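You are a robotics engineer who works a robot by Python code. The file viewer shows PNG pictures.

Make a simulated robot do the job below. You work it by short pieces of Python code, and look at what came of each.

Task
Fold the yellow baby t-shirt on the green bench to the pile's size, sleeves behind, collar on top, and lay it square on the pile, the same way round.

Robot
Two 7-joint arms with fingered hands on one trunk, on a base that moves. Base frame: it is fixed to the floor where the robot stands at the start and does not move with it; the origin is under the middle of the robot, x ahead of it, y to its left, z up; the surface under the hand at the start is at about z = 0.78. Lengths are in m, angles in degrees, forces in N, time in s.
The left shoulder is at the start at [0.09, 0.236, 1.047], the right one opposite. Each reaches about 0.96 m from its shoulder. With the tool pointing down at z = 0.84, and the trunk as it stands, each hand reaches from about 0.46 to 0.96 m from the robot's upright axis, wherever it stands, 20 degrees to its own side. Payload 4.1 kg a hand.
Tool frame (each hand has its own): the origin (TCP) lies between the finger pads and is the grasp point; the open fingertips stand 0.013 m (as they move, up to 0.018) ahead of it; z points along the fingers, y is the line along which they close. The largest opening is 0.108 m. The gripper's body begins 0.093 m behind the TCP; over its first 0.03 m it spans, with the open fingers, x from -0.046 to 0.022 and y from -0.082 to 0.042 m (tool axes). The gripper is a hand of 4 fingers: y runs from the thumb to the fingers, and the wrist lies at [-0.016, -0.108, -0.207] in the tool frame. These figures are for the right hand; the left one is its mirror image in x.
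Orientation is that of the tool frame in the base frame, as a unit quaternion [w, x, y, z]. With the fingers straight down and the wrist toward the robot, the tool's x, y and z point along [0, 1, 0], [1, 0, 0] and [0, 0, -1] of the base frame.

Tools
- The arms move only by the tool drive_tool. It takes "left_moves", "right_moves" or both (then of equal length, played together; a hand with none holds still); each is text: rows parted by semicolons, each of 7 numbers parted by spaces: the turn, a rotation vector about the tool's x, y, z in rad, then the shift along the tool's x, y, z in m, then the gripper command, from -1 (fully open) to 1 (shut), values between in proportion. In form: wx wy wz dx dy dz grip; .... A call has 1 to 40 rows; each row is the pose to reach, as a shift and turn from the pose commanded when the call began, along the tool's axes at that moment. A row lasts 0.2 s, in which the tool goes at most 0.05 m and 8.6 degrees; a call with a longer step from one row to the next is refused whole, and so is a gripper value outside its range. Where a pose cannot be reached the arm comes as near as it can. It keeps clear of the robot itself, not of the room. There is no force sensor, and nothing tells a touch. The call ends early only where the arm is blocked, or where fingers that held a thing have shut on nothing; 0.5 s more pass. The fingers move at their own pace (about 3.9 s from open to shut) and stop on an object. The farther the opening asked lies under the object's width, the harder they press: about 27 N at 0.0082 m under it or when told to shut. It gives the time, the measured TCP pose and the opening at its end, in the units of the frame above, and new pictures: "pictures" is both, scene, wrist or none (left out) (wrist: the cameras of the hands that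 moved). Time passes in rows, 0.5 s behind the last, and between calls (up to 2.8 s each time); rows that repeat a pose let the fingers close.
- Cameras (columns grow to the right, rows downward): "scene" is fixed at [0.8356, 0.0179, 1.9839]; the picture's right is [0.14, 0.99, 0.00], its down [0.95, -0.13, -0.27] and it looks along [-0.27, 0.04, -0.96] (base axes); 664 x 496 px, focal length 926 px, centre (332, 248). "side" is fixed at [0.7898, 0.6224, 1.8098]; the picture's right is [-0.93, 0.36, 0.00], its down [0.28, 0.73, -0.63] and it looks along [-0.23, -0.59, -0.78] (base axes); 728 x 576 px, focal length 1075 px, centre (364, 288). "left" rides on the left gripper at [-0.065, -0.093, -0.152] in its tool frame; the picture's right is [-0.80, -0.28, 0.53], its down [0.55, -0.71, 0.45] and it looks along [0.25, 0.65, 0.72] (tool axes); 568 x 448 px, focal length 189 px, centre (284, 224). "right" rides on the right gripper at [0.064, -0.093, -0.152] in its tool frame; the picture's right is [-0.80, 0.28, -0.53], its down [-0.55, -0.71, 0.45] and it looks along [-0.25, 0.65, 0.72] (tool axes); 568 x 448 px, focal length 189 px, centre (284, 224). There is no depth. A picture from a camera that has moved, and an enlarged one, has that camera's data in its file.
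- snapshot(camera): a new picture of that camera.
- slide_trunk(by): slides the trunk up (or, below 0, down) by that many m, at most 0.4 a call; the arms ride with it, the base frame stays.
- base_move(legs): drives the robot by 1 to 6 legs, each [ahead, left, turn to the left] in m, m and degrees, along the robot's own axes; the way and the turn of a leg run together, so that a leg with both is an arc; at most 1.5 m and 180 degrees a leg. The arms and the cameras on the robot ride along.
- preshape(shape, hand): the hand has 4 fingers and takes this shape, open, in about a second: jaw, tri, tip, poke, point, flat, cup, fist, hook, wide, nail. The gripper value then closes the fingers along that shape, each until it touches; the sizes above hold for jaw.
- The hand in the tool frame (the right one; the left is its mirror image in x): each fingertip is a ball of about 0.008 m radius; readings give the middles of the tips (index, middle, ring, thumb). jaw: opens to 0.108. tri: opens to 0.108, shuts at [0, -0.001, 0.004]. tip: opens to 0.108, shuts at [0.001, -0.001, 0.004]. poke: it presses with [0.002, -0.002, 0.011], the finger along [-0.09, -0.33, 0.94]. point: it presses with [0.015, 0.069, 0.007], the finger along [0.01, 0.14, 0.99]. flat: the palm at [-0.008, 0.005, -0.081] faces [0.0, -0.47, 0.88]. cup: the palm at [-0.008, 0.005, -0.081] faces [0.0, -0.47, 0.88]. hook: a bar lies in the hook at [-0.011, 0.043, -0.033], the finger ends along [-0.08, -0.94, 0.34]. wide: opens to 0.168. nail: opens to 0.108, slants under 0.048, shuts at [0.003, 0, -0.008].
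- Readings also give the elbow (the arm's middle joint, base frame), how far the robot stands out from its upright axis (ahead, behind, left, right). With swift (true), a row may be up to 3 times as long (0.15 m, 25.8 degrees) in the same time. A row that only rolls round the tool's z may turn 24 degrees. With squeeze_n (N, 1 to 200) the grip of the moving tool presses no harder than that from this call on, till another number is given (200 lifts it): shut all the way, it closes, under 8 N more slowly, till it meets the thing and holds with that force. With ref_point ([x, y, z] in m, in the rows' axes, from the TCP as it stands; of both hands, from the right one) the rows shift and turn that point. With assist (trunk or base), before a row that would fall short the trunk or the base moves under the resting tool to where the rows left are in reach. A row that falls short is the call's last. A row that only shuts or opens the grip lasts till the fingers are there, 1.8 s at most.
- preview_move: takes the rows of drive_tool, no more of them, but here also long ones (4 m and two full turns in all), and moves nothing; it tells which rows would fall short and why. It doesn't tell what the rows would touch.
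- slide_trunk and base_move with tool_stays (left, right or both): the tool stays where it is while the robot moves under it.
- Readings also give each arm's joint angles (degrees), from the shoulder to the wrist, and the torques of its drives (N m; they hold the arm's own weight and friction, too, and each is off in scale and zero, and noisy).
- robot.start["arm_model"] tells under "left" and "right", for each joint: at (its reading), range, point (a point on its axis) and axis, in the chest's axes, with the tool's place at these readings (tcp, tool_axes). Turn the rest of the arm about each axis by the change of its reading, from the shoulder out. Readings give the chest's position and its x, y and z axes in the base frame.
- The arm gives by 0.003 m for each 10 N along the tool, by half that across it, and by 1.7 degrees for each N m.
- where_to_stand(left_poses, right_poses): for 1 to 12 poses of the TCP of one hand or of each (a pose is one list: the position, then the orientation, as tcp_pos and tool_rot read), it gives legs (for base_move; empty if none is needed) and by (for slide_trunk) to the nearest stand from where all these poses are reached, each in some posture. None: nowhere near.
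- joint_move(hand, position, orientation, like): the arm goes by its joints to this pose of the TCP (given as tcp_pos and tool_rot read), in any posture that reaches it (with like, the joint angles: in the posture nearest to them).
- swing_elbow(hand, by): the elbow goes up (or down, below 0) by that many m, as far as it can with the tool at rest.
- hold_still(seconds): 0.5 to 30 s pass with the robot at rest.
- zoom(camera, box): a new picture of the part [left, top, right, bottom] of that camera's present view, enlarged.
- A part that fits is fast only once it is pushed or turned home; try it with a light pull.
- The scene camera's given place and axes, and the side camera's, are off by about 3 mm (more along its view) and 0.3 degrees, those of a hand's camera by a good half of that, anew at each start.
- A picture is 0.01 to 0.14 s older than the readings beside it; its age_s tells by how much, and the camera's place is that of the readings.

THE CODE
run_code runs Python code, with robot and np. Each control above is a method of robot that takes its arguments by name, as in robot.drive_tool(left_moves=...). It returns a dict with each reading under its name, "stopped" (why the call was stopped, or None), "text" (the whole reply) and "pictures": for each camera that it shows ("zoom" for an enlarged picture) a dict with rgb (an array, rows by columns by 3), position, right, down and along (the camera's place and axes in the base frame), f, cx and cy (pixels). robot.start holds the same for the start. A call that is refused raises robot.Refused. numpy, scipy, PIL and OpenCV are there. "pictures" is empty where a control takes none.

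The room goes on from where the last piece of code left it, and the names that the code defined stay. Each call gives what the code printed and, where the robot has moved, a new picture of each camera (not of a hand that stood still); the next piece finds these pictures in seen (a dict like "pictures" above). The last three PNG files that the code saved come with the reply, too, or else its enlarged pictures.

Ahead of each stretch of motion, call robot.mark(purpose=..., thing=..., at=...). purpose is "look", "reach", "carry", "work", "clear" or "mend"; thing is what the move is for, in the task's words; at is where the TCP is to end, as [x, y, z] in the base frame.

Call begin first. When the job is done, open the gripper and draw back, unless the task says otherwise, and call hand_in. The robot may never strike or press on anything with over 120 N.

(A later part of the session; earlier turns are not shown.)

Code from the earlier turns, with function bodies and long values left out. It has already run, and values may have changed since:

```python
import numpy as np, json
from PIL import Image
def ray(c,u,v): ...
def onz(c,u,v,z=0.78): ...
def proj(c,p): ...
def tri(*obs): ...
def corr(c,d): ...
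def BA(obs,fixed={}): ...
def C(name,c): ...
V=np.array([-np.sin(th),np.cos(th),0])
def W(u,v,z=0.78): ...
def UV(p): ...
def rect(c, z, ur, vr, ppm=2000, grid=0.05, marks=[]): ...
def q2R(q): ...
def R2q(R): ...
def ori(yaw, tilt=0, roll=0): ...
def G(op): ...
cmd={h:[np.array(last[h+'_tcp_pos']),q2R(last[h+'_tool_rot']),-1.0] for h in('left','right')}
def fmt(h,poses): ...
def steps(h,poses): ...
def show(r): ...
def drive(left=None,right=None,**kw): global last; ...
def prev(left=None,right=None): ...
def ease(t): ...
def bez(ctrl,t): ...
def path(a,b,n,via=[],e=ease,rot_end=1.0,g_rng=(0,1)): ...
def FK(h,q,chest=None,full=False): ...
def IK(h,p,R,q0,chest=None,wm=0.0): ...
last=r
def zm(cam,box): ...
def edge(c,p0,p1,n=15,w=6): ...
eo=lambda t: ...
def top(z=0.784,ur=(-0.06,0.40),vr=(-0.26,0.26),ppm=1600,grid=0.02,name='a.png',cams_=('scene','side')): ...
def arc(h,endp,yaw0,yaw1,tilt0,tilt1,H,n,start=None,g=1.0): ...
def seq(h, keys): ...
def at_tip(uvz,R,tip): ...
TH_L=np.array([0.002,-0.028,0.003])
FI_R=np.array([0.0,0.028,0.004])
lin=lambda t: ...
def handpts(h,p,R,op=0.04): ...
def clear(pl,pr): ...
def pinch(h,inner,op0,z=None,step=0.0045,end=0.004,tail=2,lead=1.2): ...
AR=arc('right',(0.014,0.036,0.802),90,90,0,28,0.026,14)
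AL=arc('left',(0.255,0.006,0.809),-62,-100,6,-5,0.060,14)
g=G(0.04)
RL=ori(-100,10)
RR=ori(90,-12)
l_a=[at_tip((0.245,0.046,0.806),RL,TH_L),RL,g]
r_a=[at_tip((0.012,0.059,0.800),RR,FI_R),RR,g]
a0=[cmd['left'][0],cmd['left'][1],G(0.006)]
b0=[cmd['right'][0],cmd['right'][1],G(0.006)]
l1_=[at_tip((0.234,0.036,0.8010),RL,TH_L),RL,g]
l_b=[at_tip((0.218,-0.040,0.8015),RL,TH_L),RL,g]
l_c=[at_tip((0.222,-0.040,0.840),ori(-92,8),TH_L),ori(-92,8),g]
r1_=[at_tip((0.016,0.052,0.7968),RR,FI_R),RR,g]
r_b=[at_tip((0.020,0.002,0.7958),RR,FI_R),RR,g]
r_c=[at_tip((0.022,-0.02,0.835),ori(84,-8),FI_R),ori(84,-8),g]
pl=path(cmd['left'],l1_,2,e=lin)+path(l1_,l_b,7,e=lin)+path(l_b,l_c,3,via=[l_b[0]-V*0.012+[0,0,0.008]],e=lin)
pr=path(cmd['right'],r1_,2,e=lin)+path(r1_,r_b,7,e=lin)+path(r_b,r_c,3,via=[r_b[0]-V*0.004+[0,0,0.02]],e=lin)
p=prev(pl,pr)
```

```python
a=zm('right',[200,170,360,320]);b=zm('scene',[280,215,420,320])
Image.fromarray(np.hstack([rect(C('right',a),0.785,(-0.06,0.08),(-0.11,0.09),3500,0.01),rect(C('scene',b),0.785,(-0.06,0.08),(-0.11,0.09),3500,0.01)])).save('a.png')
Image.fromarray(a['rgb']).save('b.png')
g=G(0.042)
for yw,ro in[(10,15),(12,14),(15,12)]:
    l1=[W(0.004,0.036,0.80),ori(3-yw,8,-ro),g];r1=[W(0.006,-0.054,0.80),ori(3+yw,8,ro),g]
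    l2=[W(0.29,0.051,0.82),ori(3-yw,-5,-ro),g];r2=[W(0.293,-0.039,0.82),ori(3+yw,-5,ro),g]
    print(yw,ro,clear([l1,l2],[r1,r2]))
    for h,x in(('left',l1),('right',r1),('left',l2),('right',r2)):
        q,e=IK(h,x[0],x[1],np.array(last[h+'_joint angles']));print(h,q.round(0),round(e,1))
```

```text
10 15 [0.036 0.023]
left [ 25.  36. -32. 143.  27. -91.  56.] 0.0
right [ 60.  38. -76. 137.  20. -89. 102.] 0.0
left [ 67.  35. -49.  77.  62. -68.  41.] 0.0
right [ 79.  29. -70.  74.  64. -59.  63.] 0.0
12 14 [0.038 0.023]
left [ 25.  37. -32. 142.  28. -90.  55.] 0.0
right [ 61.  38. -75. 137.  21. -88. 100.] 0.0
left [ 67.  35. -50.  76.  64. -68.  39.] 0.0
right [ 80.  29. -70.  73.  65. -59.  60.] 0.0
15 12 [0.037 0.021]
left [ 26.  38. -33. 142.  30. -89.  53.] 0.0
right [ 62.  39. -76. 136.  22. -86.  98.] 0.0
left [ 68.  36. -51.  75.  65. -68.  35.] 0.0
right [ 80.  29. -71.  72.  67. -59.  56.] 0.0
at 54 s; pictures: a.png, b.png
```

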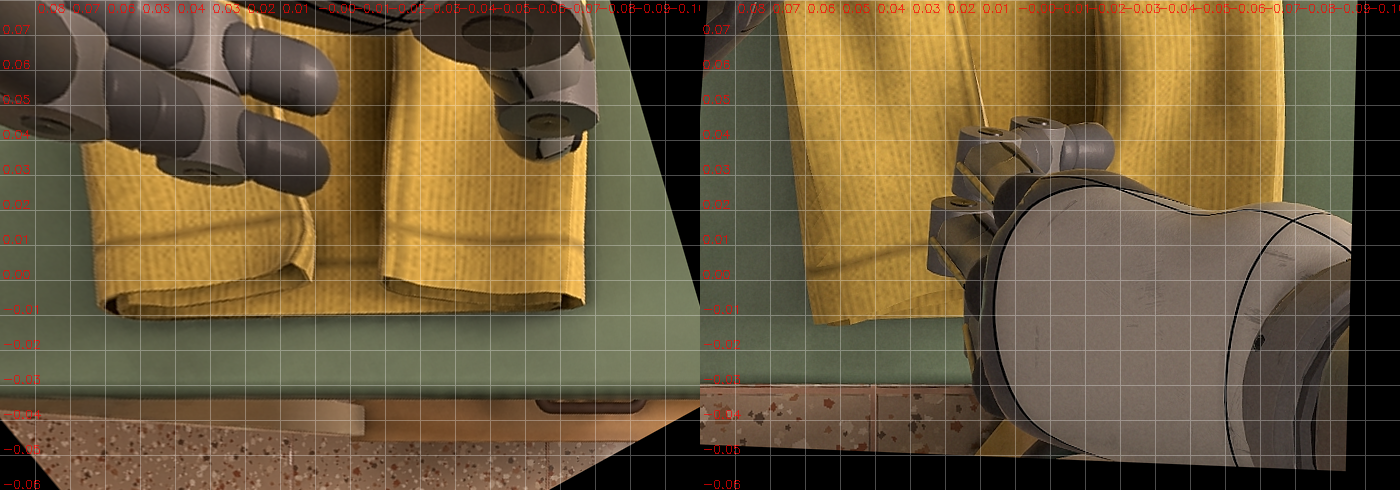

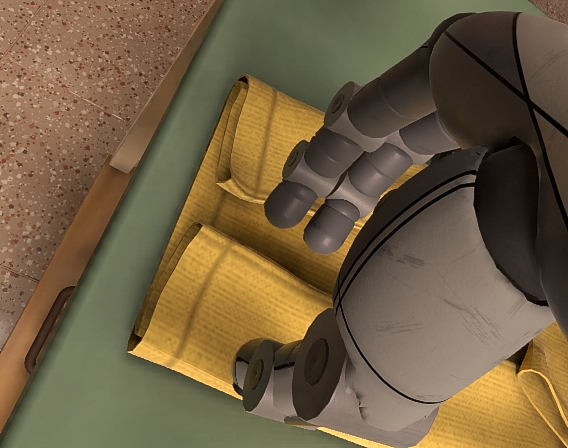

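```python
g=G(0.042)
RL=ori(3-15,8,-12);RR=ori(3+15,8,12)
TH_L=np.array([0.002,-0.029,0.003]);TH_R=np.array([-0.002,-0.029,0.003])
lt=at_tip((-0.0235,0.042,0.788),RL,TH_L);rt=at_tip((-0.0230,-0.060,0.788),RR,TH_R)
print(UV(lt),UV(rt))
for R_,t_,s_ in((RL,lt,-1),(RR,rt,1)):
    print([UV(t_+R_.apply([s_*x,y,z])) for x,y,z in[(.009,.029,.004),(-.01,.029,.0045),(-.028,.029,0)]])
l1=[lt+[0,0,0.016],RL,g];r1=[rt+[0,0,0.016],RR,g]
pl=path(cmd['left'],l1,15,via=[W(0.2,0.08,0.88),W(0.02,0.06,0.89)],rot_end=.95)
pr=path(cmd['right'],r1,15,via=[W(0.015,-0.065,0.86),W(0.005,-0.06,0.85)],rot_end=.85)
for x in pl+pr:x[2]=g
pl+=[[lt+[0,0,0.006],RL,g],[lt+[0,0,-0.001],RL,g]];pr+=[[rt+[0,0,0.006],RR,g],[rt+[0,0,-0.001],RR,g]]
print(steps('left',pl),steps('right',pr),clear(pl,pr))
p=prev(pl,pr)
```

```text
[0.0039 0.0348 0.7954] [ 0.0035 -0.05    0.7954]
[array([0.0302, 0.0194, 0.7974]), array([0.0347, 0.0373, 0.793 ]), array([0.0384, 0.0555, 0.7936])]
[array([ 0.0281, -0.0319,  0.7974]), array([ 0.0344, -0.0493,  0.793 ]), array([ 0.04  , -0.0669,  0.7936])]
(np.float64(0.025487122556067922), np.float64(6.918187155694822)) (np.float64(0.010000000000000009), np.float64(6.7184354349719095)) [0.095 0.102 0.101 0.097 0.087 0.078 0.074 0.069 0.057 0.049 0.045 0.042
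 0.039 0.035 0.032 0.032 0.032]
every row is in reach
left fingertips at the last pose, as now bent (base frame): [[0.539, 0.099, 0.796], [0.546, 0.117, 0.793], [0.551, 0.134, 0.793], [0.49, 0.126, 0.788]]
right fingertips at the last pose, as now bent (base frame): [[0.534, 0.047, 0.796], [0.539, 0.029, 0.792], [0.543, 0.011, 0.792], [0.483, 0.025, 0.787]]
at 54 s; pictures: scene, side
```

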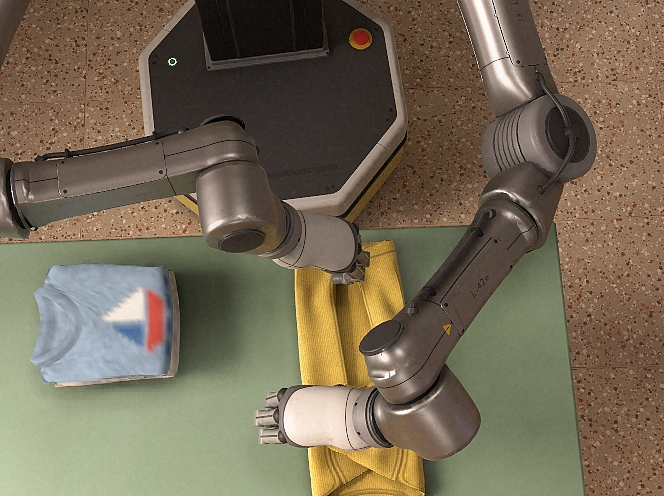

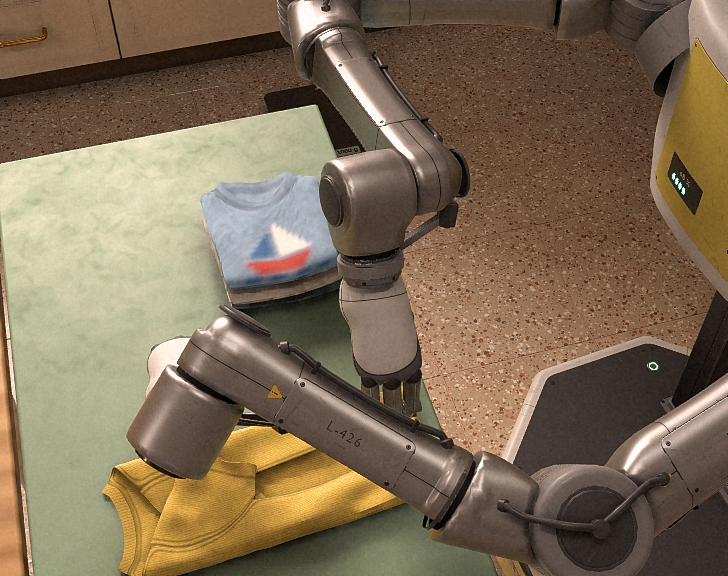

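```python
robot.mark(purpose='reach',thing='hem corners of the yellow t-shirt',at=[float(x) for x in pl[-1][0]])
r=drive(pl,pr)
a=zm('left',[200,180,400,338]);b=zm('right',[168,180,368,338])
```

```text
left uvz [0.0014 0.0349 0.7974] err mm [-2.5  0.3  3. ] rot err 0.16 open 0.0406
   q [32.7, 50.8, -44.3, 143.2, 29.7, -79.0, 65.4] tau [12.48, 8.47, 5.24, 2.93, -1.12, 0.31, 0.07] elbow [0.28, 0.502, 0.846]
   tips uvz [[0.0271, 0.0195, 0.7985], [0.0317, 0.0379, 0.796], [0.0363, 0.0557, 0.7955], [-0.0259, 0.0418, 0.7903]]
right uvz [ 0.002  -0.0496  0.797 ] err mm [-1.4  0.5  2.6] rot err 0.23 open 0.0423
   q [58.8, 36.6, -73.5, 136.3, 20.8, -89.1, 94.8] tau [16.71, 4.04, 7.15, 1.22, -0.46, 0.37, -0.04] elbow [0.411, -0.385, 0.903]
   tips uvz [[0.0259, -0.032, 0.799], [0.033, -0.0488, 0.7958], [0.0385, -0.0663, 0.7945], [-0.0233, -0.0593, 0.7902]]
stopped None clock 57.7 chest [0.0028, 0.0005, 1.0396]
at 58 s; pictures: scene, right, left, side, 116_zoom.png, 117_zoom.png
```

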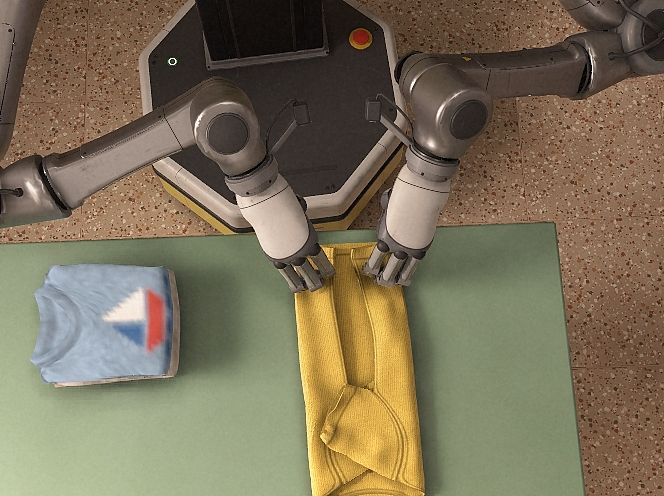

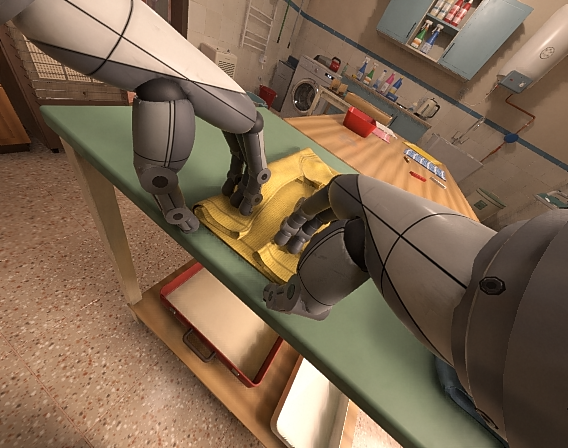

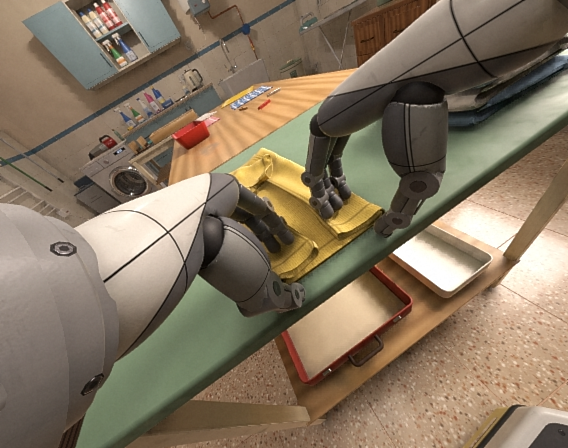

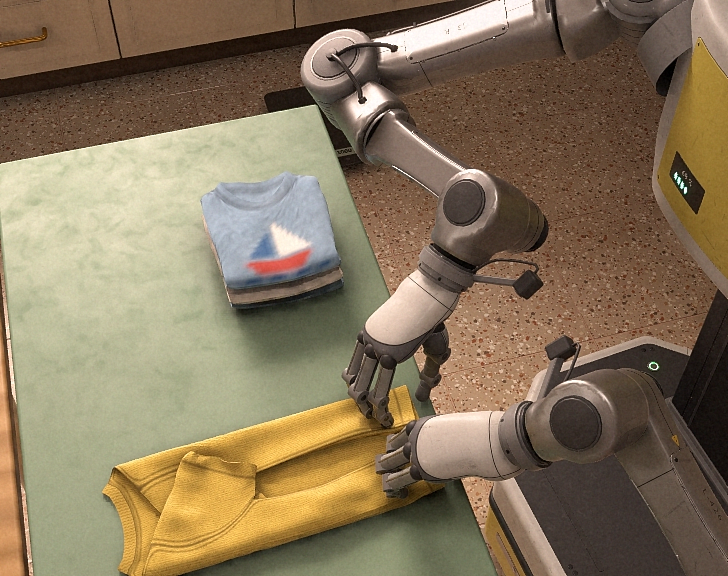

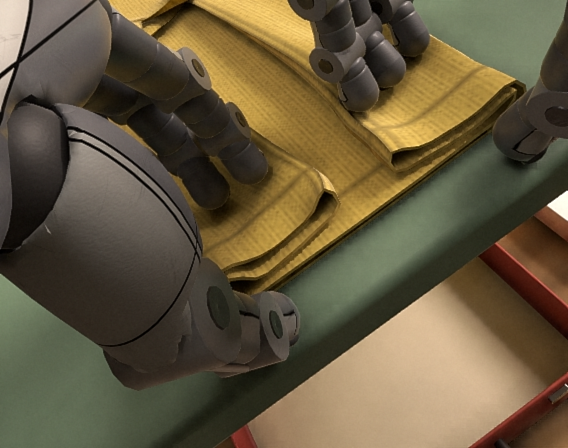

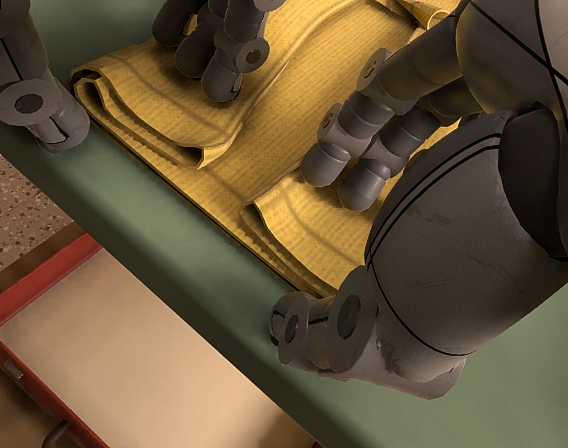

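```python
def scoop(h,yaw,roll,op0,tilt0,dz,zth,step=0.0045,end=0.008,lead=0.6,tmax=20,tail=2):
    s=1 if h=='right' else -1
    fi=lambda o:np.array([-0.01*s,o/2+.008,.0045]);tb=lambda o:np.array([-0.002*s,-o/2-.008,.003])
    f0=cmd[h][0]+cmd[h][1].apply(fi(op0));out=[]
    def pose(o):
        o=max(o,end);t=min(tmax,np.degrees(np.arcsin(min(.95,dz/(o+.016)))));R=ori(yaw,t,roll)
        p=f0-R.apply(fi(o));p[2]=zth-R.apply(tb(o))[2];return p,R
    op=op0
    while op-step>0.0125:
        op-=step;out.append([*pose(op-lead*step),G(op)])
    out+=[[*pose(0),1.0]]*(tail+1)
    return out
pl=scoop('left',-12,-12,0.042,8,0.0075,0.7878);pr=scoop('right',18,12,0.042,8,0.0075,0.7878)
print(steps('left',pl),steps('right',pr),clear(pl,pr))
p=prev(pl,pr)
if not any('short' in k for k in p):
    robot.mark(purpose='reach',thing='hem corners of the yellow t-shirt',at=[float(x) for x in pl[-1][0]])
    r=drive(pl,pr,squeeze_n=10)
    a=zm('left',[200,160,400,318]);b=zm('right',[168,160,368,318])
```

```text
(np.float64(0.0035777794537557345), np.float64(2.8419542379958616)) (np.float64(0.003577779453755816), np.float64(2.8419542379958593)) [0.031 0.03  0.03  0.03  0.03  0.031 0.033 0.033 0.033]
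every row is in reach
left fingertips at the last pose, as now bent (base frame): [[0.555, 0.094, 0.801], [0.562, 0.111, 0.799], [0.568, 0.129, 0.799], [0.507, 0.121, 0.783]]
right fingertips at the last pose, as now bent (base frame): [[0.55, 0.051, 0.802], [0.556, 0.033, 0.798], [0.56, 0.015, 0.798], [0.5, 0.028, 0.783]]
left uvz [0.0186 0.032  0.7958] err mm [-1.   0.6  1.1] rot err 0.23 open 0.0091
   q [27.1, 48.6, -45.0, 141.7, 15.7, -71.1, 62.8] tau [12.43, 7.93, 5.92, 4.47, -1.46, 0.36, 0.09] elbow [0.254, 0.497, 0.817]
   tips uvz [[0.0253, 0.0219, 0.7972], [0.0323, 0.039, 0.7939], [0.0336, 0.0554, 0.7917], [0.0127, 0.0308, 0.7931]]
right uvz [ 0.0192 -0.0448  0.7949] err mm [0.4 0.1 0.2] rot err 0.32 open 0.0143
   q [56.3, 36.8, -77.7, 134.4, 5.7, -85.4, 95.1] tau [16.72, 4.6, 8.8, 2.72, -0.97, 0.22, 0.01] elbow [0.401, -0.39, 0.886]
   tips uvz [[0.0279, -0.0337, 0.7963], [0.0363, -0.0496, 0.7953], [0.0389, -0.0661, 0.7921], [0.0101, -0.0463, 0.79]]
stopped None clock 60.7 chest [0.0033, 0.0006, 1.0387]
at 61 s; pictures: scene, right, left, side, 121_zoom.png, 122_zoom.png
```

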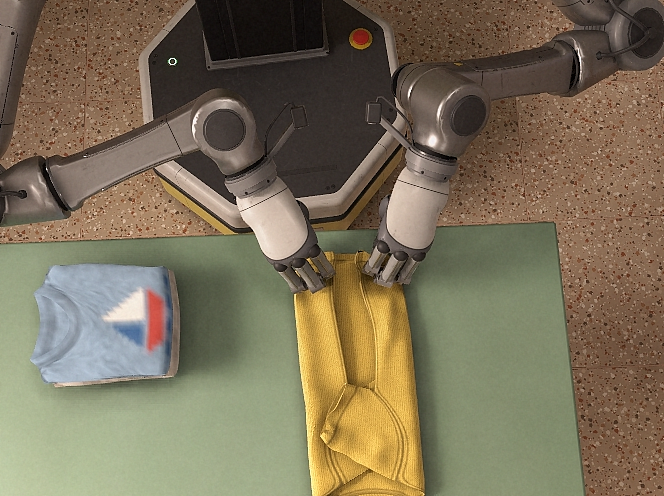

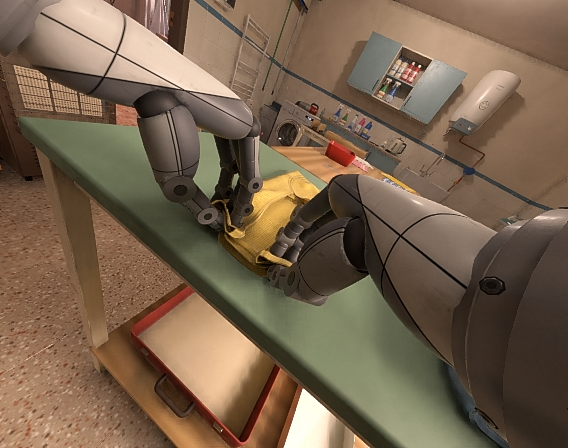

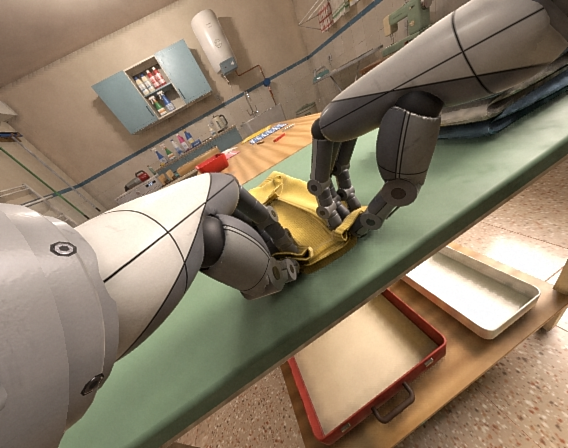

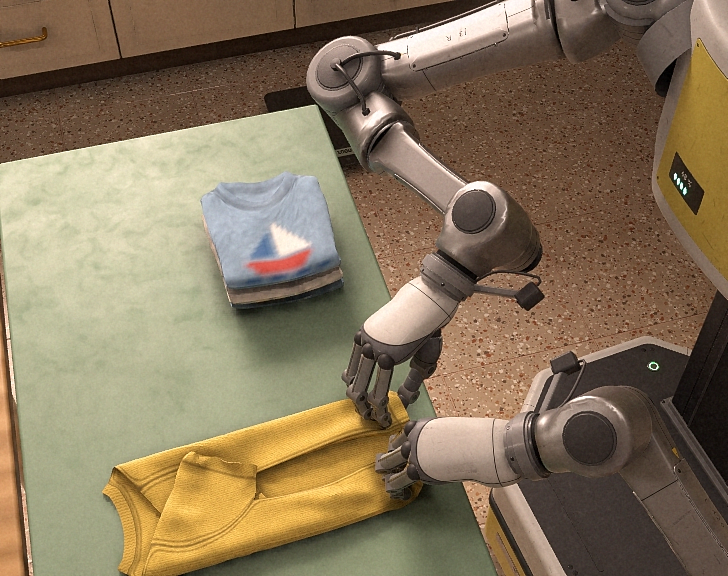

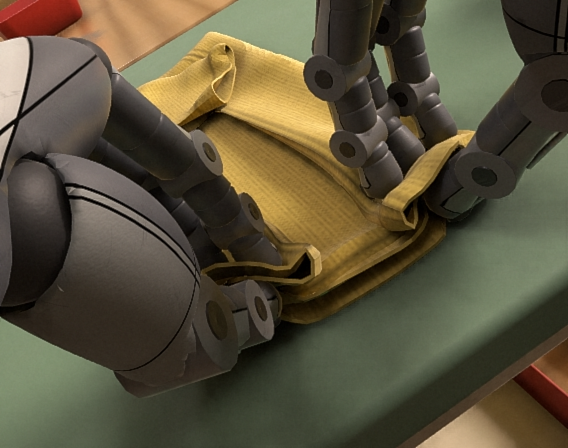

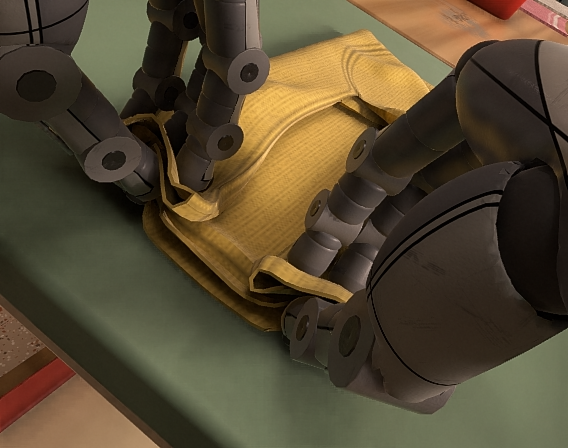

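```python
def arc2(h,endp,yaw0,yaw1,tilt0,tilt1,roll,H,n):
    p0=UV(cmd[h][0]);p1=np.array(endp);out=[]
    for i in range(1,n+1):
        t=ease(i/n);s=0.4*t+0.6*(1-np.cos(np.pi*t))/2
        p=p0+(p1-p0)*s;p[2]+=H*np.sin(np.pi*t)
        out.append([W(*p),ori(yaw0+(yaw1-yaw0)*s,tilt0+(tilt1-tilt0)*s,roll),1.0])
    return out
AL=arc2('left',(0.281,0.0475,0.822),-12,-6,18.2,-10,-12,0.108,18)
AR=arc2('right',(0.284,-0.0315,0.822),18,12,18.2,-10,12,0.108,18)
print(steps('left',AL),steps('right',AR),clear(AL,AR))
p=prev(AL,AR)
```

```text
(np.float64(0.025060118624012185), np.float64(2.666397363493611)) (np.float64(0.02535988276222964), np.float64(2.666397363493609)) [ 0.033  0.032  0.032  0.032  0.029  0.025  0.02   0.015  0.01   0.006
  0.002 -0.002 -0.005 -0.008 -0.01  -0.011 -0.012 -0.012]
every row is in reach
left fingertips at the last pose, as now bent (base frame): [[0.8, 0.094, 0.82], [0.805, 0.111, 0.816], [0.805, 0.128, 0.815], [0.787, 0.103, 0.823]]
right fingertips at the last pose, as now bent (base frame): [[0.801, 0.034, 0.819], [0.804, 0.017, 0.815], [0.803, -0.001, 0.814], [0.78, 0.024, 0.822]]
at 61 s; pictures: scene, side
```

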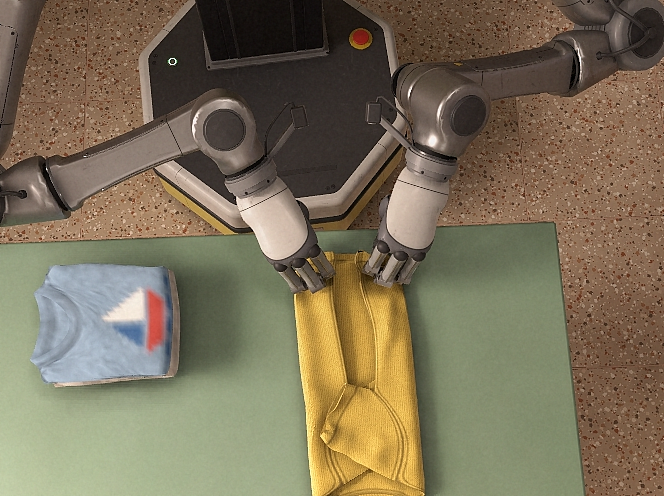

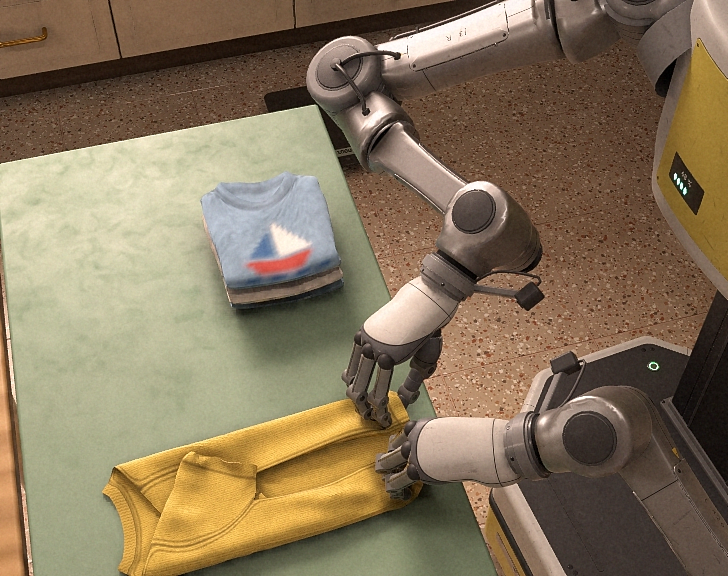

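```python
def arc2(h,endp,yaw0,yaw1,tilt0,tilt1,roll0,roll1,H,n):
    p0=UV(cmd[h][0]);p1=np.array(endp);out=[]
    for i in range(1,n+1):
        t=ease(i/n);s=0.4*t+0.6*(1-np.cos(np.pi*t))/2
        p=p0+(p1-p0)*s;p[2]+=H*np.sin(np.pi*t)
        out.append([W(*p),ori(yaw0+(yaw1-yaw0)*s,tilt0+(tilt1-tilt0)*s,roll0+(roll1-roll0)*s),1.0])
    return out
AL=arc2('left',(0.281,0.0475,0.823),-12,-10,18.2,-10,-12,-17,0.108,18)
AR=arc2('right',(0.284,-0.0315,0.823),18,16,18.2,-10,12,17,0.108,18)
print(steps('left',AL),steps('right',AR),clear(AL,AR))
p=prev(AL,AR)
if not any('short' in k for k in p) and clear(AL,AR).min()>0.015:
    robot.mark(purpose='work',thing='fold the hem of the yellow t-shirt up to its shoulders',at=[float(x) for x in AL[-1][0]])
    r=drive(AL[:9],AR[:9])
```

```text
(np.float64(0.025094641670546352), np.float64(2.6535764153229664)) (np.float64(0.02539399828379909), np.float64(2.6535764153229637)) [0.033 0.033 0.033 0.032 0.032 0.032 0.032 0.032 0.032 0.031 0.029 0.028
 0.027 0.026 0.026 0.025 0.025 0.025]
every row is in reach
left fingertips at the last pose, as now bent (base frame): [[0.8, 0.093, 0.822], [0.805, 0.109, 0.816], [0.806, 0.126, 0.814], [0.787, 0.103, 0.824]]
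right fingertips at the last pose, as now bent (base frame): [[0.8, 0.035, 0.82], [0.804, 0.018, 0.815], [0.804, 0.001, 0.812], [0.78, 0.024, 0.823]]
left uvz [0.1497 0.0394 0.9179] err mm [-0.7 -0.   1. ] rot err 0.22 open 0.0088
   q [57.1, 47.5, -37.4, 117.8, 56.4, -80.2, 56.9] tau [20.85, 8.48, 7.72, 2.76, -1.59, 0.7, 0.18] elbow [0.388, 0.453, 0.945]
   tips uvz [[0.1566, 0.0294, 0.9175], [0.1609, 0.0454, 0.9136], [0.1619, 0.0647, 0.9116], [0.1433, 0.0381, 0.9167]]
right uvz [ 0.1512 -0.0379  0.9168] err mm [-0.1  0.4 -0.1] rot err 0.26 open 0.0053
   q [74.3, 39.4, -59.6, 113.8, 49.8, -77.3, 80.2] tau [22.92, 5.85, 10.89, 0.37, -1.42, 0.61, 0.15] elbow [0.446, -0.373, 1.011]
   tips uvz [[0.158, -0.0266, 0.9154], [0.1644, -0.0433, 0.9119], [0.1654, -0.0614, 0.9108], [0.1435, -0.0391, 0.9141]]
stopped None clock 63.2 chest [0.0046, 0.0006, 1.0397]
at 63 s; pictures: scene, right, left, side
```

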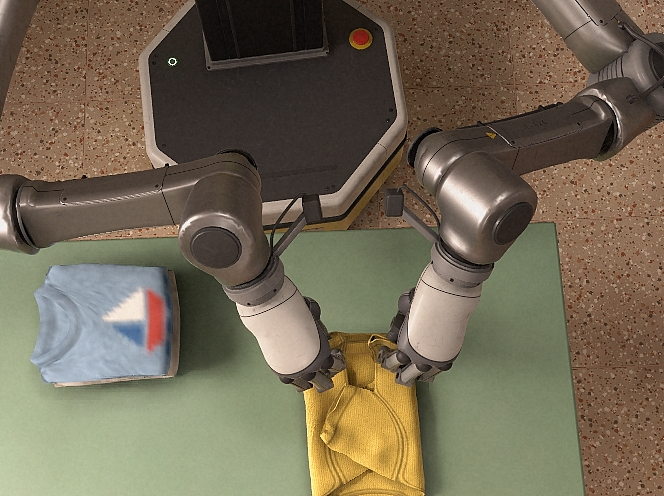

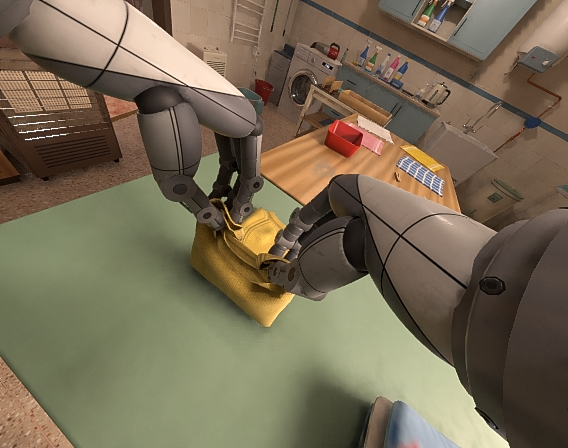

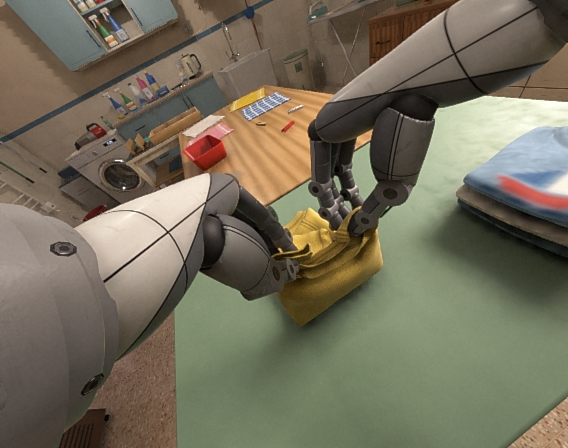

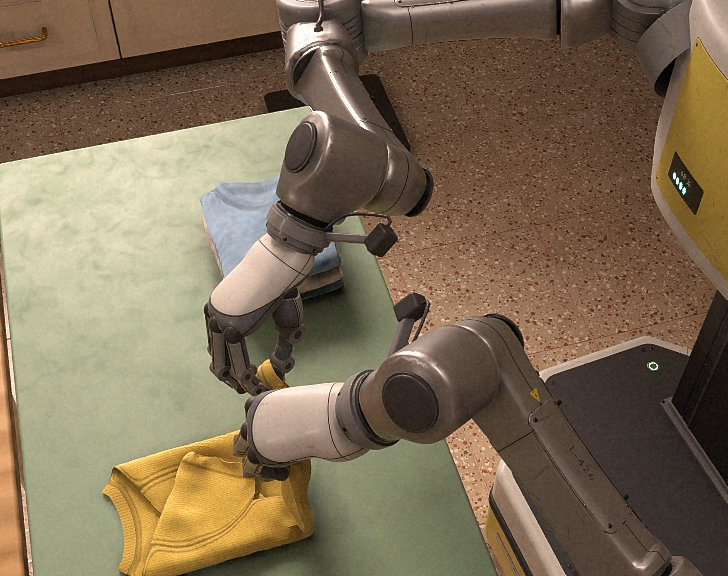

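```python
r=drive(AL[9:],AR[9:])
top(z=0.795,grid=0.02,ur=(0.08,0.38),vr=(-0.12,0.14),ppm=2200,cams_=('scene','left','side'))
```

```text
left uvz [0.2809 0.0467 0.8239] err mm [-0.2 -0.7  0.9] rot err 0.32 open 0.0077
   q [66.8, 33.0, -43.7, 74.1, 65.5, -74.6, 36.1] tau [27.63, 7.73, 7.24, 3.7, -1.16, 0.46, 0.13] elbow [0.443, 0.353, 0.956]
   tips uvz [[0.2875, 0.0374, 0.821], [0.2906, 0.0529, 0.817], [0.2905, 0.0713, 0.8152], [0.2759, 0.0455, 0.8247]]
right uvz [ 0.2844 -0.0316  0.8223] err mm [ 0.4 -0.1 -0.7] rot err 0.17 open 0.0014
   q [77.1, 26.2, -61.4, 70.7, 66.8, -66.1, 55.0] tau [28.63, 7.6, 9.87, 1.22, -1.06, 0.79, 0.06] elbow [0.467, -0.286, 0.998]
   tips uvz [[0.2892, -0.0193, 0.8198], [0.2942, -0.036, 0.8135], [0.2931, -0.0558, 0.8143], [0.2752, -0.0323, 0.8215]]
stopped None clock 66.2 chest [0.0059, 0.0005, 1.0395]
at 67 s; pictures: scene, right, left, side, a.png
```

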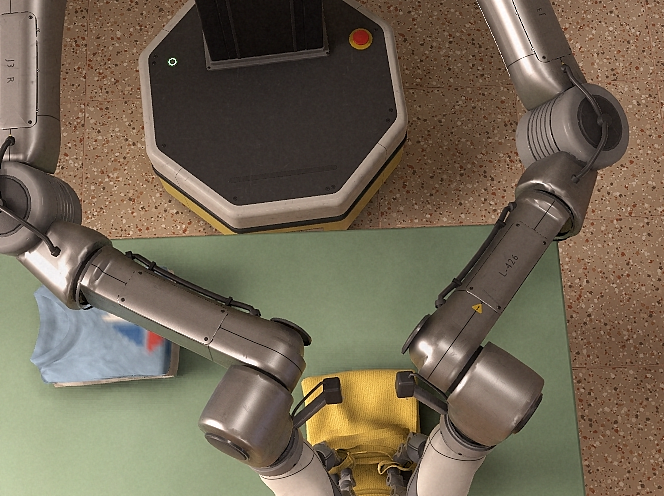

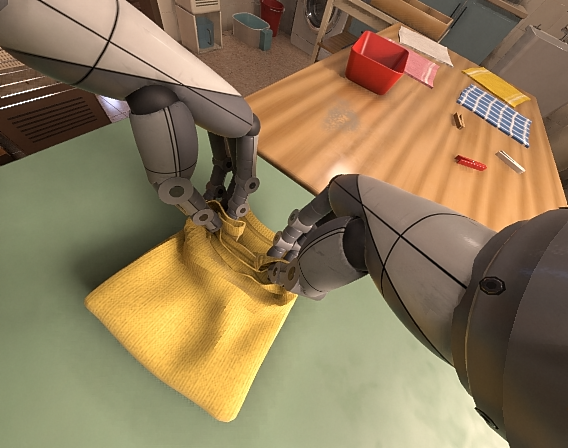

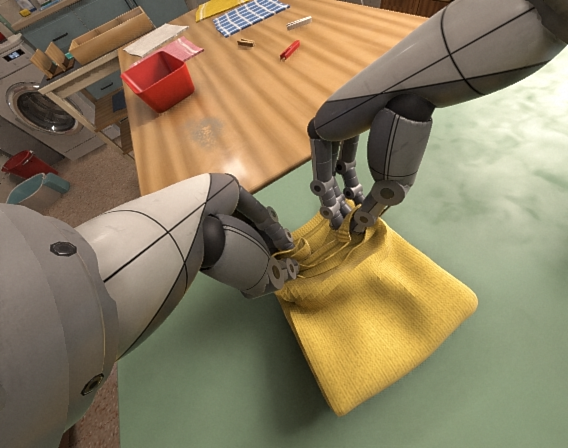

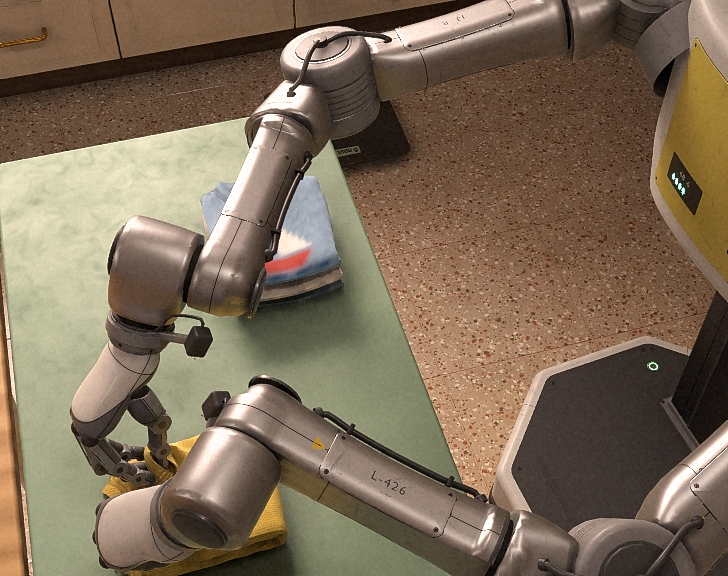

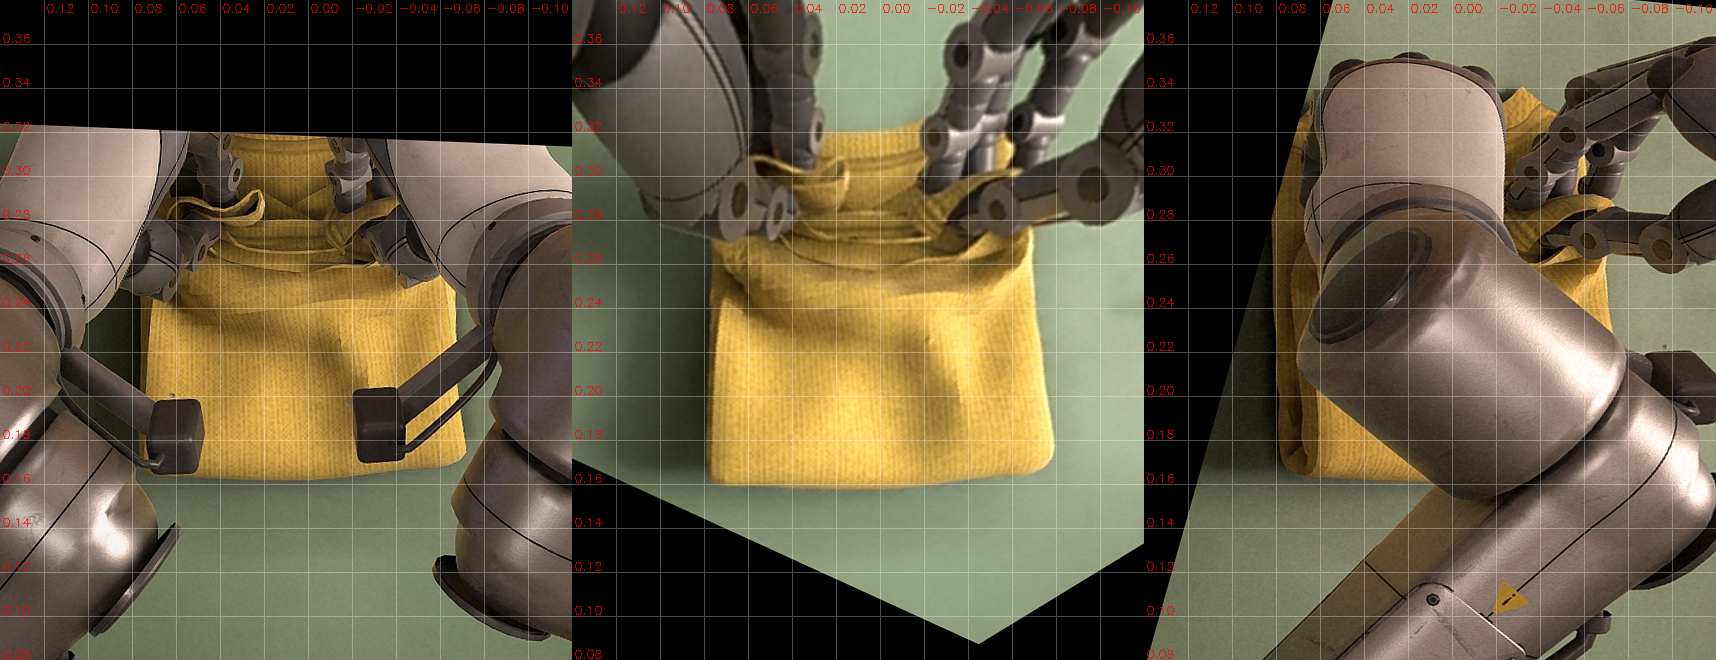

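```python
g=G(0.04)
RL=ori(-9,14,-13);RR=ori(15,14,13)
l_a=[at_tip((0.243,0.050,0.813),RL,TH_L),RL,g];r_a=[at_tip((0.245,-0.038,0.813),RR,TH_R),RR,g]
pl=path(cmd['left'],l_a,7,via=[cmd['left'][0]+[-0.004,0,0.003]],e=lin);pr=path(cmd['right'],r_a,7,via=[cmd['right'][0]+[-0.004,0,0.003]],e=lin)
for P_ in(pl,pr):
    for i,x in enumerate(P_): x[2]=G(min(0.04,0.016+0.0055*i))
print(steps('left',pl),steps('right',pr),clear(pl,pr))
p=prev(pl,pr)
if not any('short' in k for k in p) and clear(pl,pr).min()>0.012:
    robot.mark(purpose='work',thing='let go of the hem of the yellow t-shirt and smooth it flat',at=[float(x) for x in l_a[0]])
    r=drive(pl,pr)
    a=zm('left',[220,180,440,354]);b=zm('right',[130,180,350,354])
```

```text
(np.float64(0.0022228311549515587), np.float64(3.478891238275878)) (np.float64(0.002606545810102037), np.float64(3.4788912382758763)) [0.025 0.026 0.026 0.025 0.025 0.024 0.023]
every row is in reach
left fingertips at the last pose, as now bent (base frame): [[0.789, 0.091, 0.824], [0.794, 0.107, 0.822], [0.795, 0.125, 0.82], [0.777, 0.101, 0.822]]
right fingertips at the last pose, as now bent (base frame): [[0.784, 0.038, 0.823], [0.789, 0.021, 0.819], [0.786, 0.002, 0.818], [0.769, 0.028, 0.818]]
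left uvz [0.2691 0.0443 0.8249] err mm [-0.7 -0.1  1.6] rot err 0.18 open 0.0381
   q [53.2, 38.2, -43.4, 96.1, 39.6, -58.9, 47.4] tau [23.57, 7.36, 8.38, 4.19, -1.45, 0.82, 0.14] elbow [0.394, 0.408, 0.891]
   tips uvz [[0.2945, 0.031, 0.8301], [0.2979, 0.0477, 0.8259], [0.3014, 0.0665, 0.8256], [0.2433, 0.0493, 0.8148]]
right uvz [ 0.271  -0.0296  0.8223] err mm [-0.1  0.1 -1. ] rot err 0.13 open 0.0388
   q [67.3, 31.7, -65.0, 91.4, 30.9, -58.5, 74.4] tau [25.01, 6.5, 11.34, 1.67, -1.25, 0.78, 0.05] elbow [0.444, -0.34, 0.945]
   tips uvz [[0.2938, -0.0131, 0.8269], [0.2992, -0.0302, 0.824], [0.3055, -0.0491, 0.8231], [0.2464, -0.0367, 0.8124]]
stopped None clock 68.6 chest [0.0053, 0.0005, 1.0393]
at 69 s; pictures: scene, right, left, side, 138_zoom.png, 139_zoom.png
```

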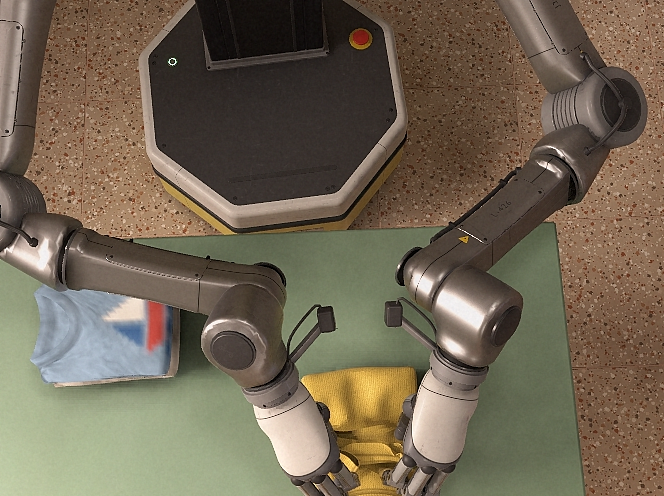

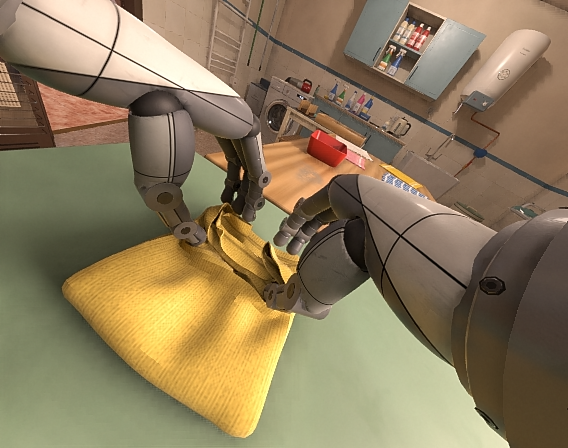

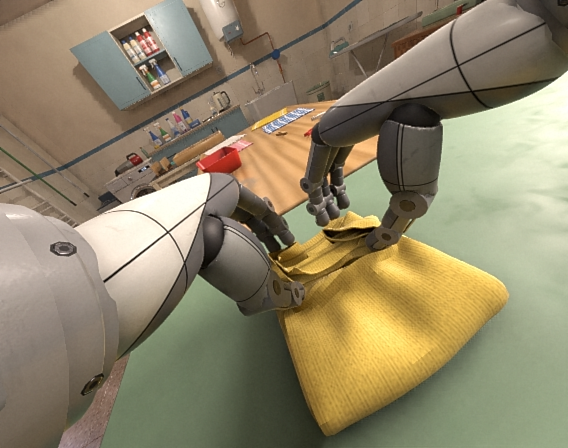

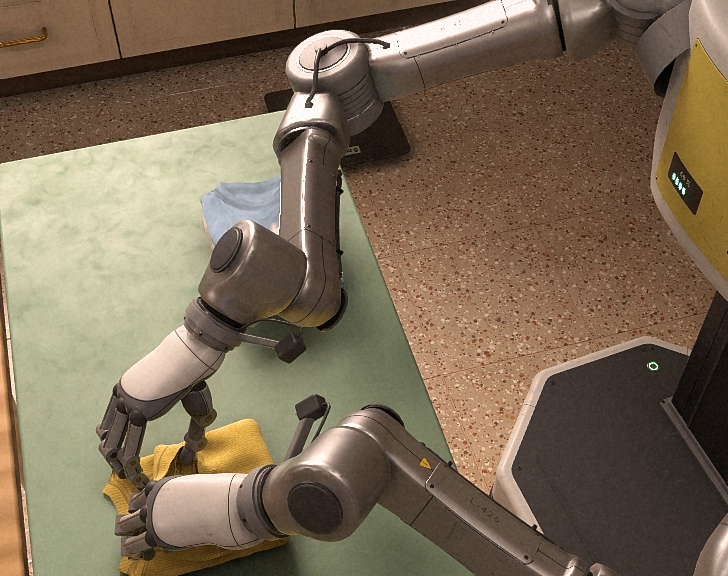

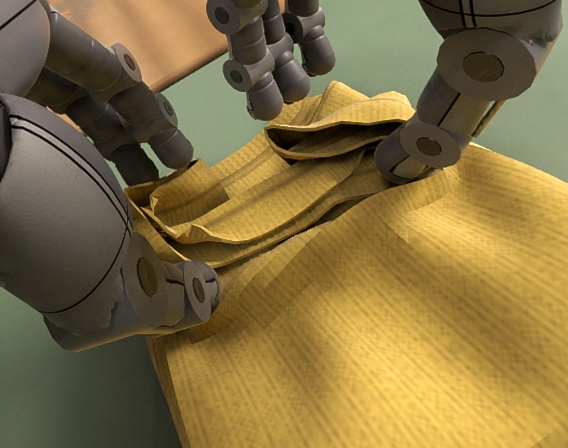

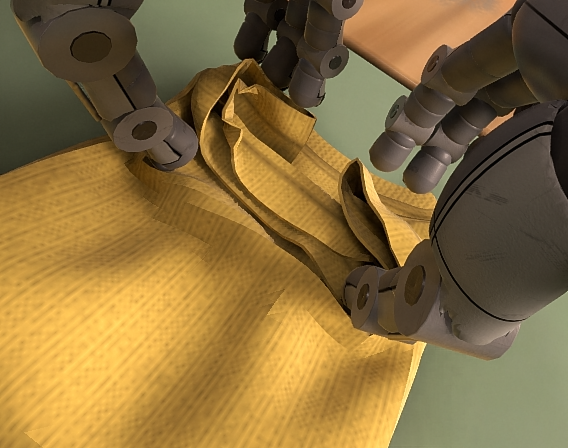

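```python
def tp(R_,T_,u,v,z): return [at_tip((u,v,z),R_,T_),R_,g]
KL=[(0.238,0.048,0.824),(0.222,0.046,0.824),(0.217,0.045,0.815),(0.221,0.045,0.8085)]
KR=[(0.240,-0.037,0.824),(0.224,-0.036,0.824),(0.219,-0.036,0.815),(0.223,-0.036,0.8095)]
pl=[tp(RL,TH_L,*k) for k in KL];pr=[tp(RR,TH_R,*k) for k in KR]
for s_ in np.linspace(0,1,9)[1:]:
    pl.append(tp(RL,TH_L,0.221+0.088*s_,0.045+0.005*s_,0.8085-0.001*s_));pr.append(tp(RR,TH_R,0.223+0.088*s_,-0.036+0.003*s_,0.8095-0.001*s_))
pl+=[tp(RL,TH_L,0.316,0.051,0.816),tp(RL,TH_L,0.316,0.054,0.838)];pr+=[tp(RR,TH_R,0.318,-0.034,0.817),tp(RR,TH_R,0.318,-0.036,0.838)]
print(steps('left',pl),steps('right',pr),clear(pl,pr))
p=prev(pl,pr)
if not any('short' in k for k in p) and clear(pl,pr).min()>0.012:
    robot.mark(purpose='work',thing='smooth the hem of the yellow t-shirt flat',at=[float(x) for x in pl[-3][0]])
    r=drive(pl,pr)
    a=zm('left',[240,220,480,410]);b=zm('right',[88,220,328,410])
```

```text
(np.float64(0.022203603311174533), np.float64(0.0)) (np.float64(0.021095023109729005), np.float64(1.0070557608903609e-14)) [0.02  0.017 0.016 0.016 0.016 0.016 0.017 0.017 0.017 0.017 0.018 0.018
 0.02  0.025]
every row is in reach
left fingertips at the last pose, as now bent (base frame): [[0.878, 0.083, 0.854], [0.884, 0.099, 0.85], [0.889, 0.118, 0.85], [0.83, 0.106, 0.839]]
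right fingertips at the last pose, as now bent (base frame): [[0.875, 0.037, 0.853], [0.879, 0.019, 0.849], [0.883, 0.0, 0.849], [0.824, 0.017, 0.838]]
left uvz [0.342  0.0481 0.8492] err mm [-0.8 -0.3  0.9] rot err 0.19 open 0.0388
   q [62.7, 33.6, -44.4, 77.8, 47.6, -54.3, 38.3] tau [27.11, 7.46, 7.77, 4.27, -1.51, 0.88, 0.14] elbow [0.432, 0.364, 0.932]
   tips uvz [[0.3675, 0.0348, 0.8544], [0.3709, 0.0514, 0.8502], [0.3743, 0.0702, 0.8498], [0.3162, 0.053, 0.8391]]
right uvz [ 0.3447 -0.0274  0.8481] err mm [ 0.7  0.3 -0.2] rot err 0.19 open 0.0392
   q [74.3, 27.7, -65.4, 73.8, 41.0, -50.5, 64.7] tau [27.5, 6.34, 10.77, 1.4, -1.17, 0.79, -0.01] elbow [0.462, -0.301, 0.981]
   tips uvz [[0.3675, -0.0109, 0.8527], [0.3729, -0.028, 0.8497], [0.3793, -0.0468, 0.8488], [0.3201, -0.0345, 0.8382]]
stopped None clock 72.0 chest [0.0055, 0.0005, 1.0392]
at 72 s; pictures: scene, right, left, side, 143_zoom.png, 144_zoom.png
```

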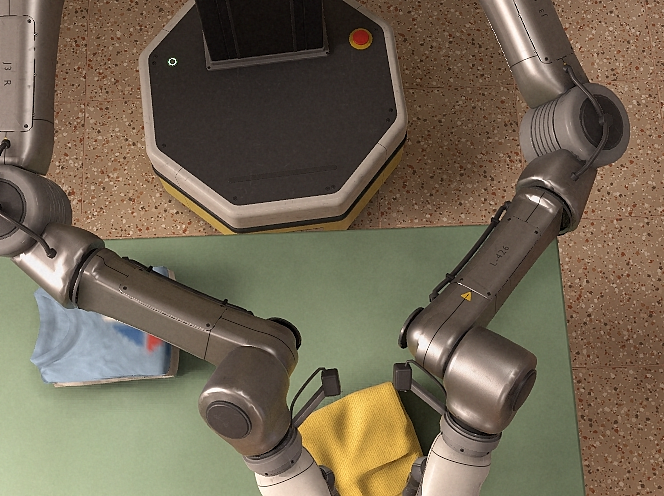

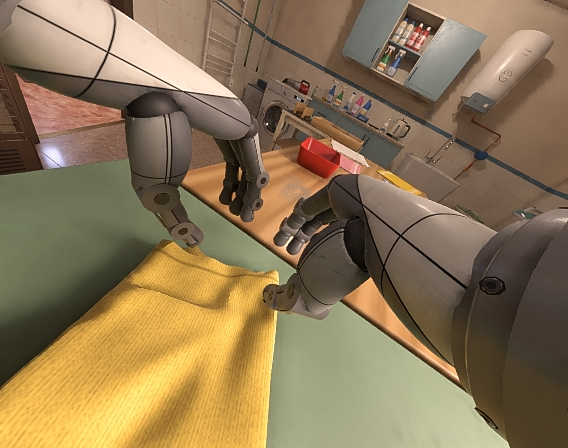

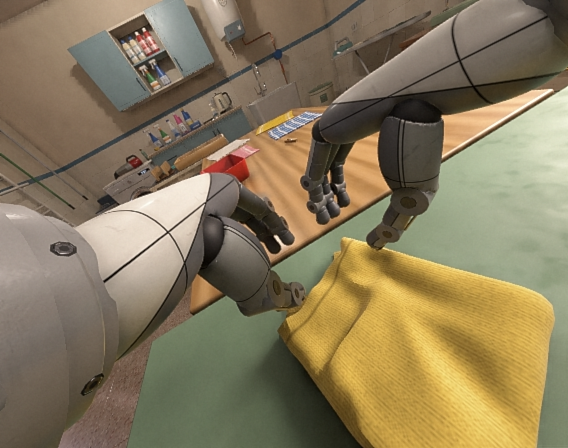

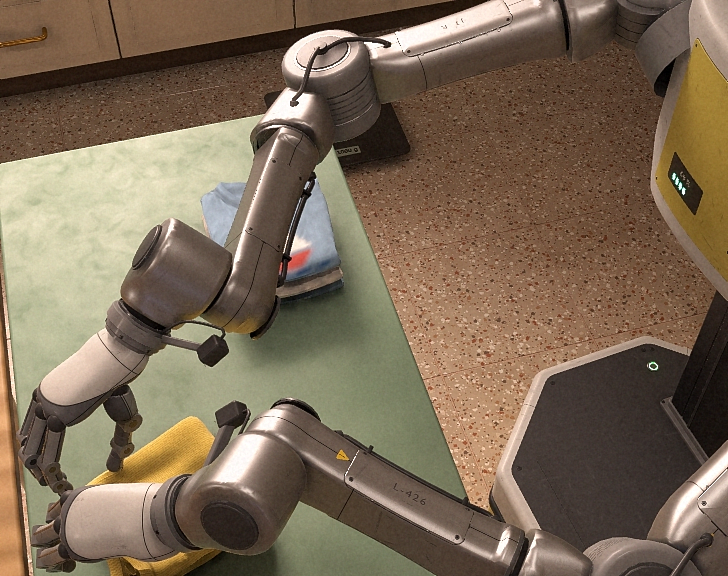

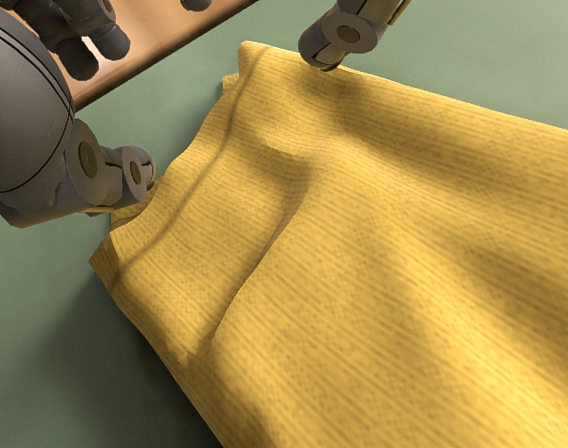

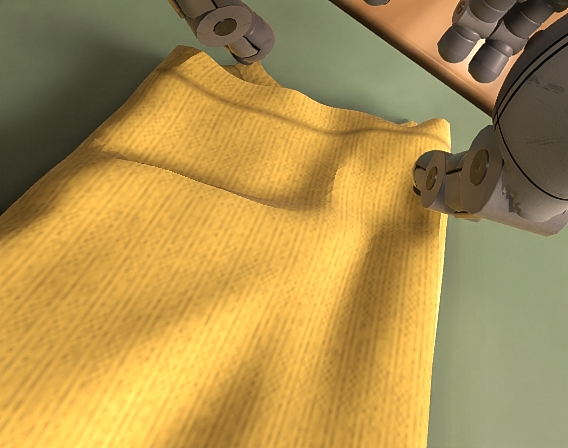

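```python
top(z=0.800,grid=0.02,ur=(0.14,0.42),vr=(-0.13,0.15),ppm=1800,cams_=('scene','side'),name='a.png')
top(z=0.805,grid=0.02,ur=(0.14,0.42),vr=(-0.13,0.15),ppm=1800,cams_=('left','right'),name='b.png')
```

```text
at 72 s; pictures: a.png, b.png
```

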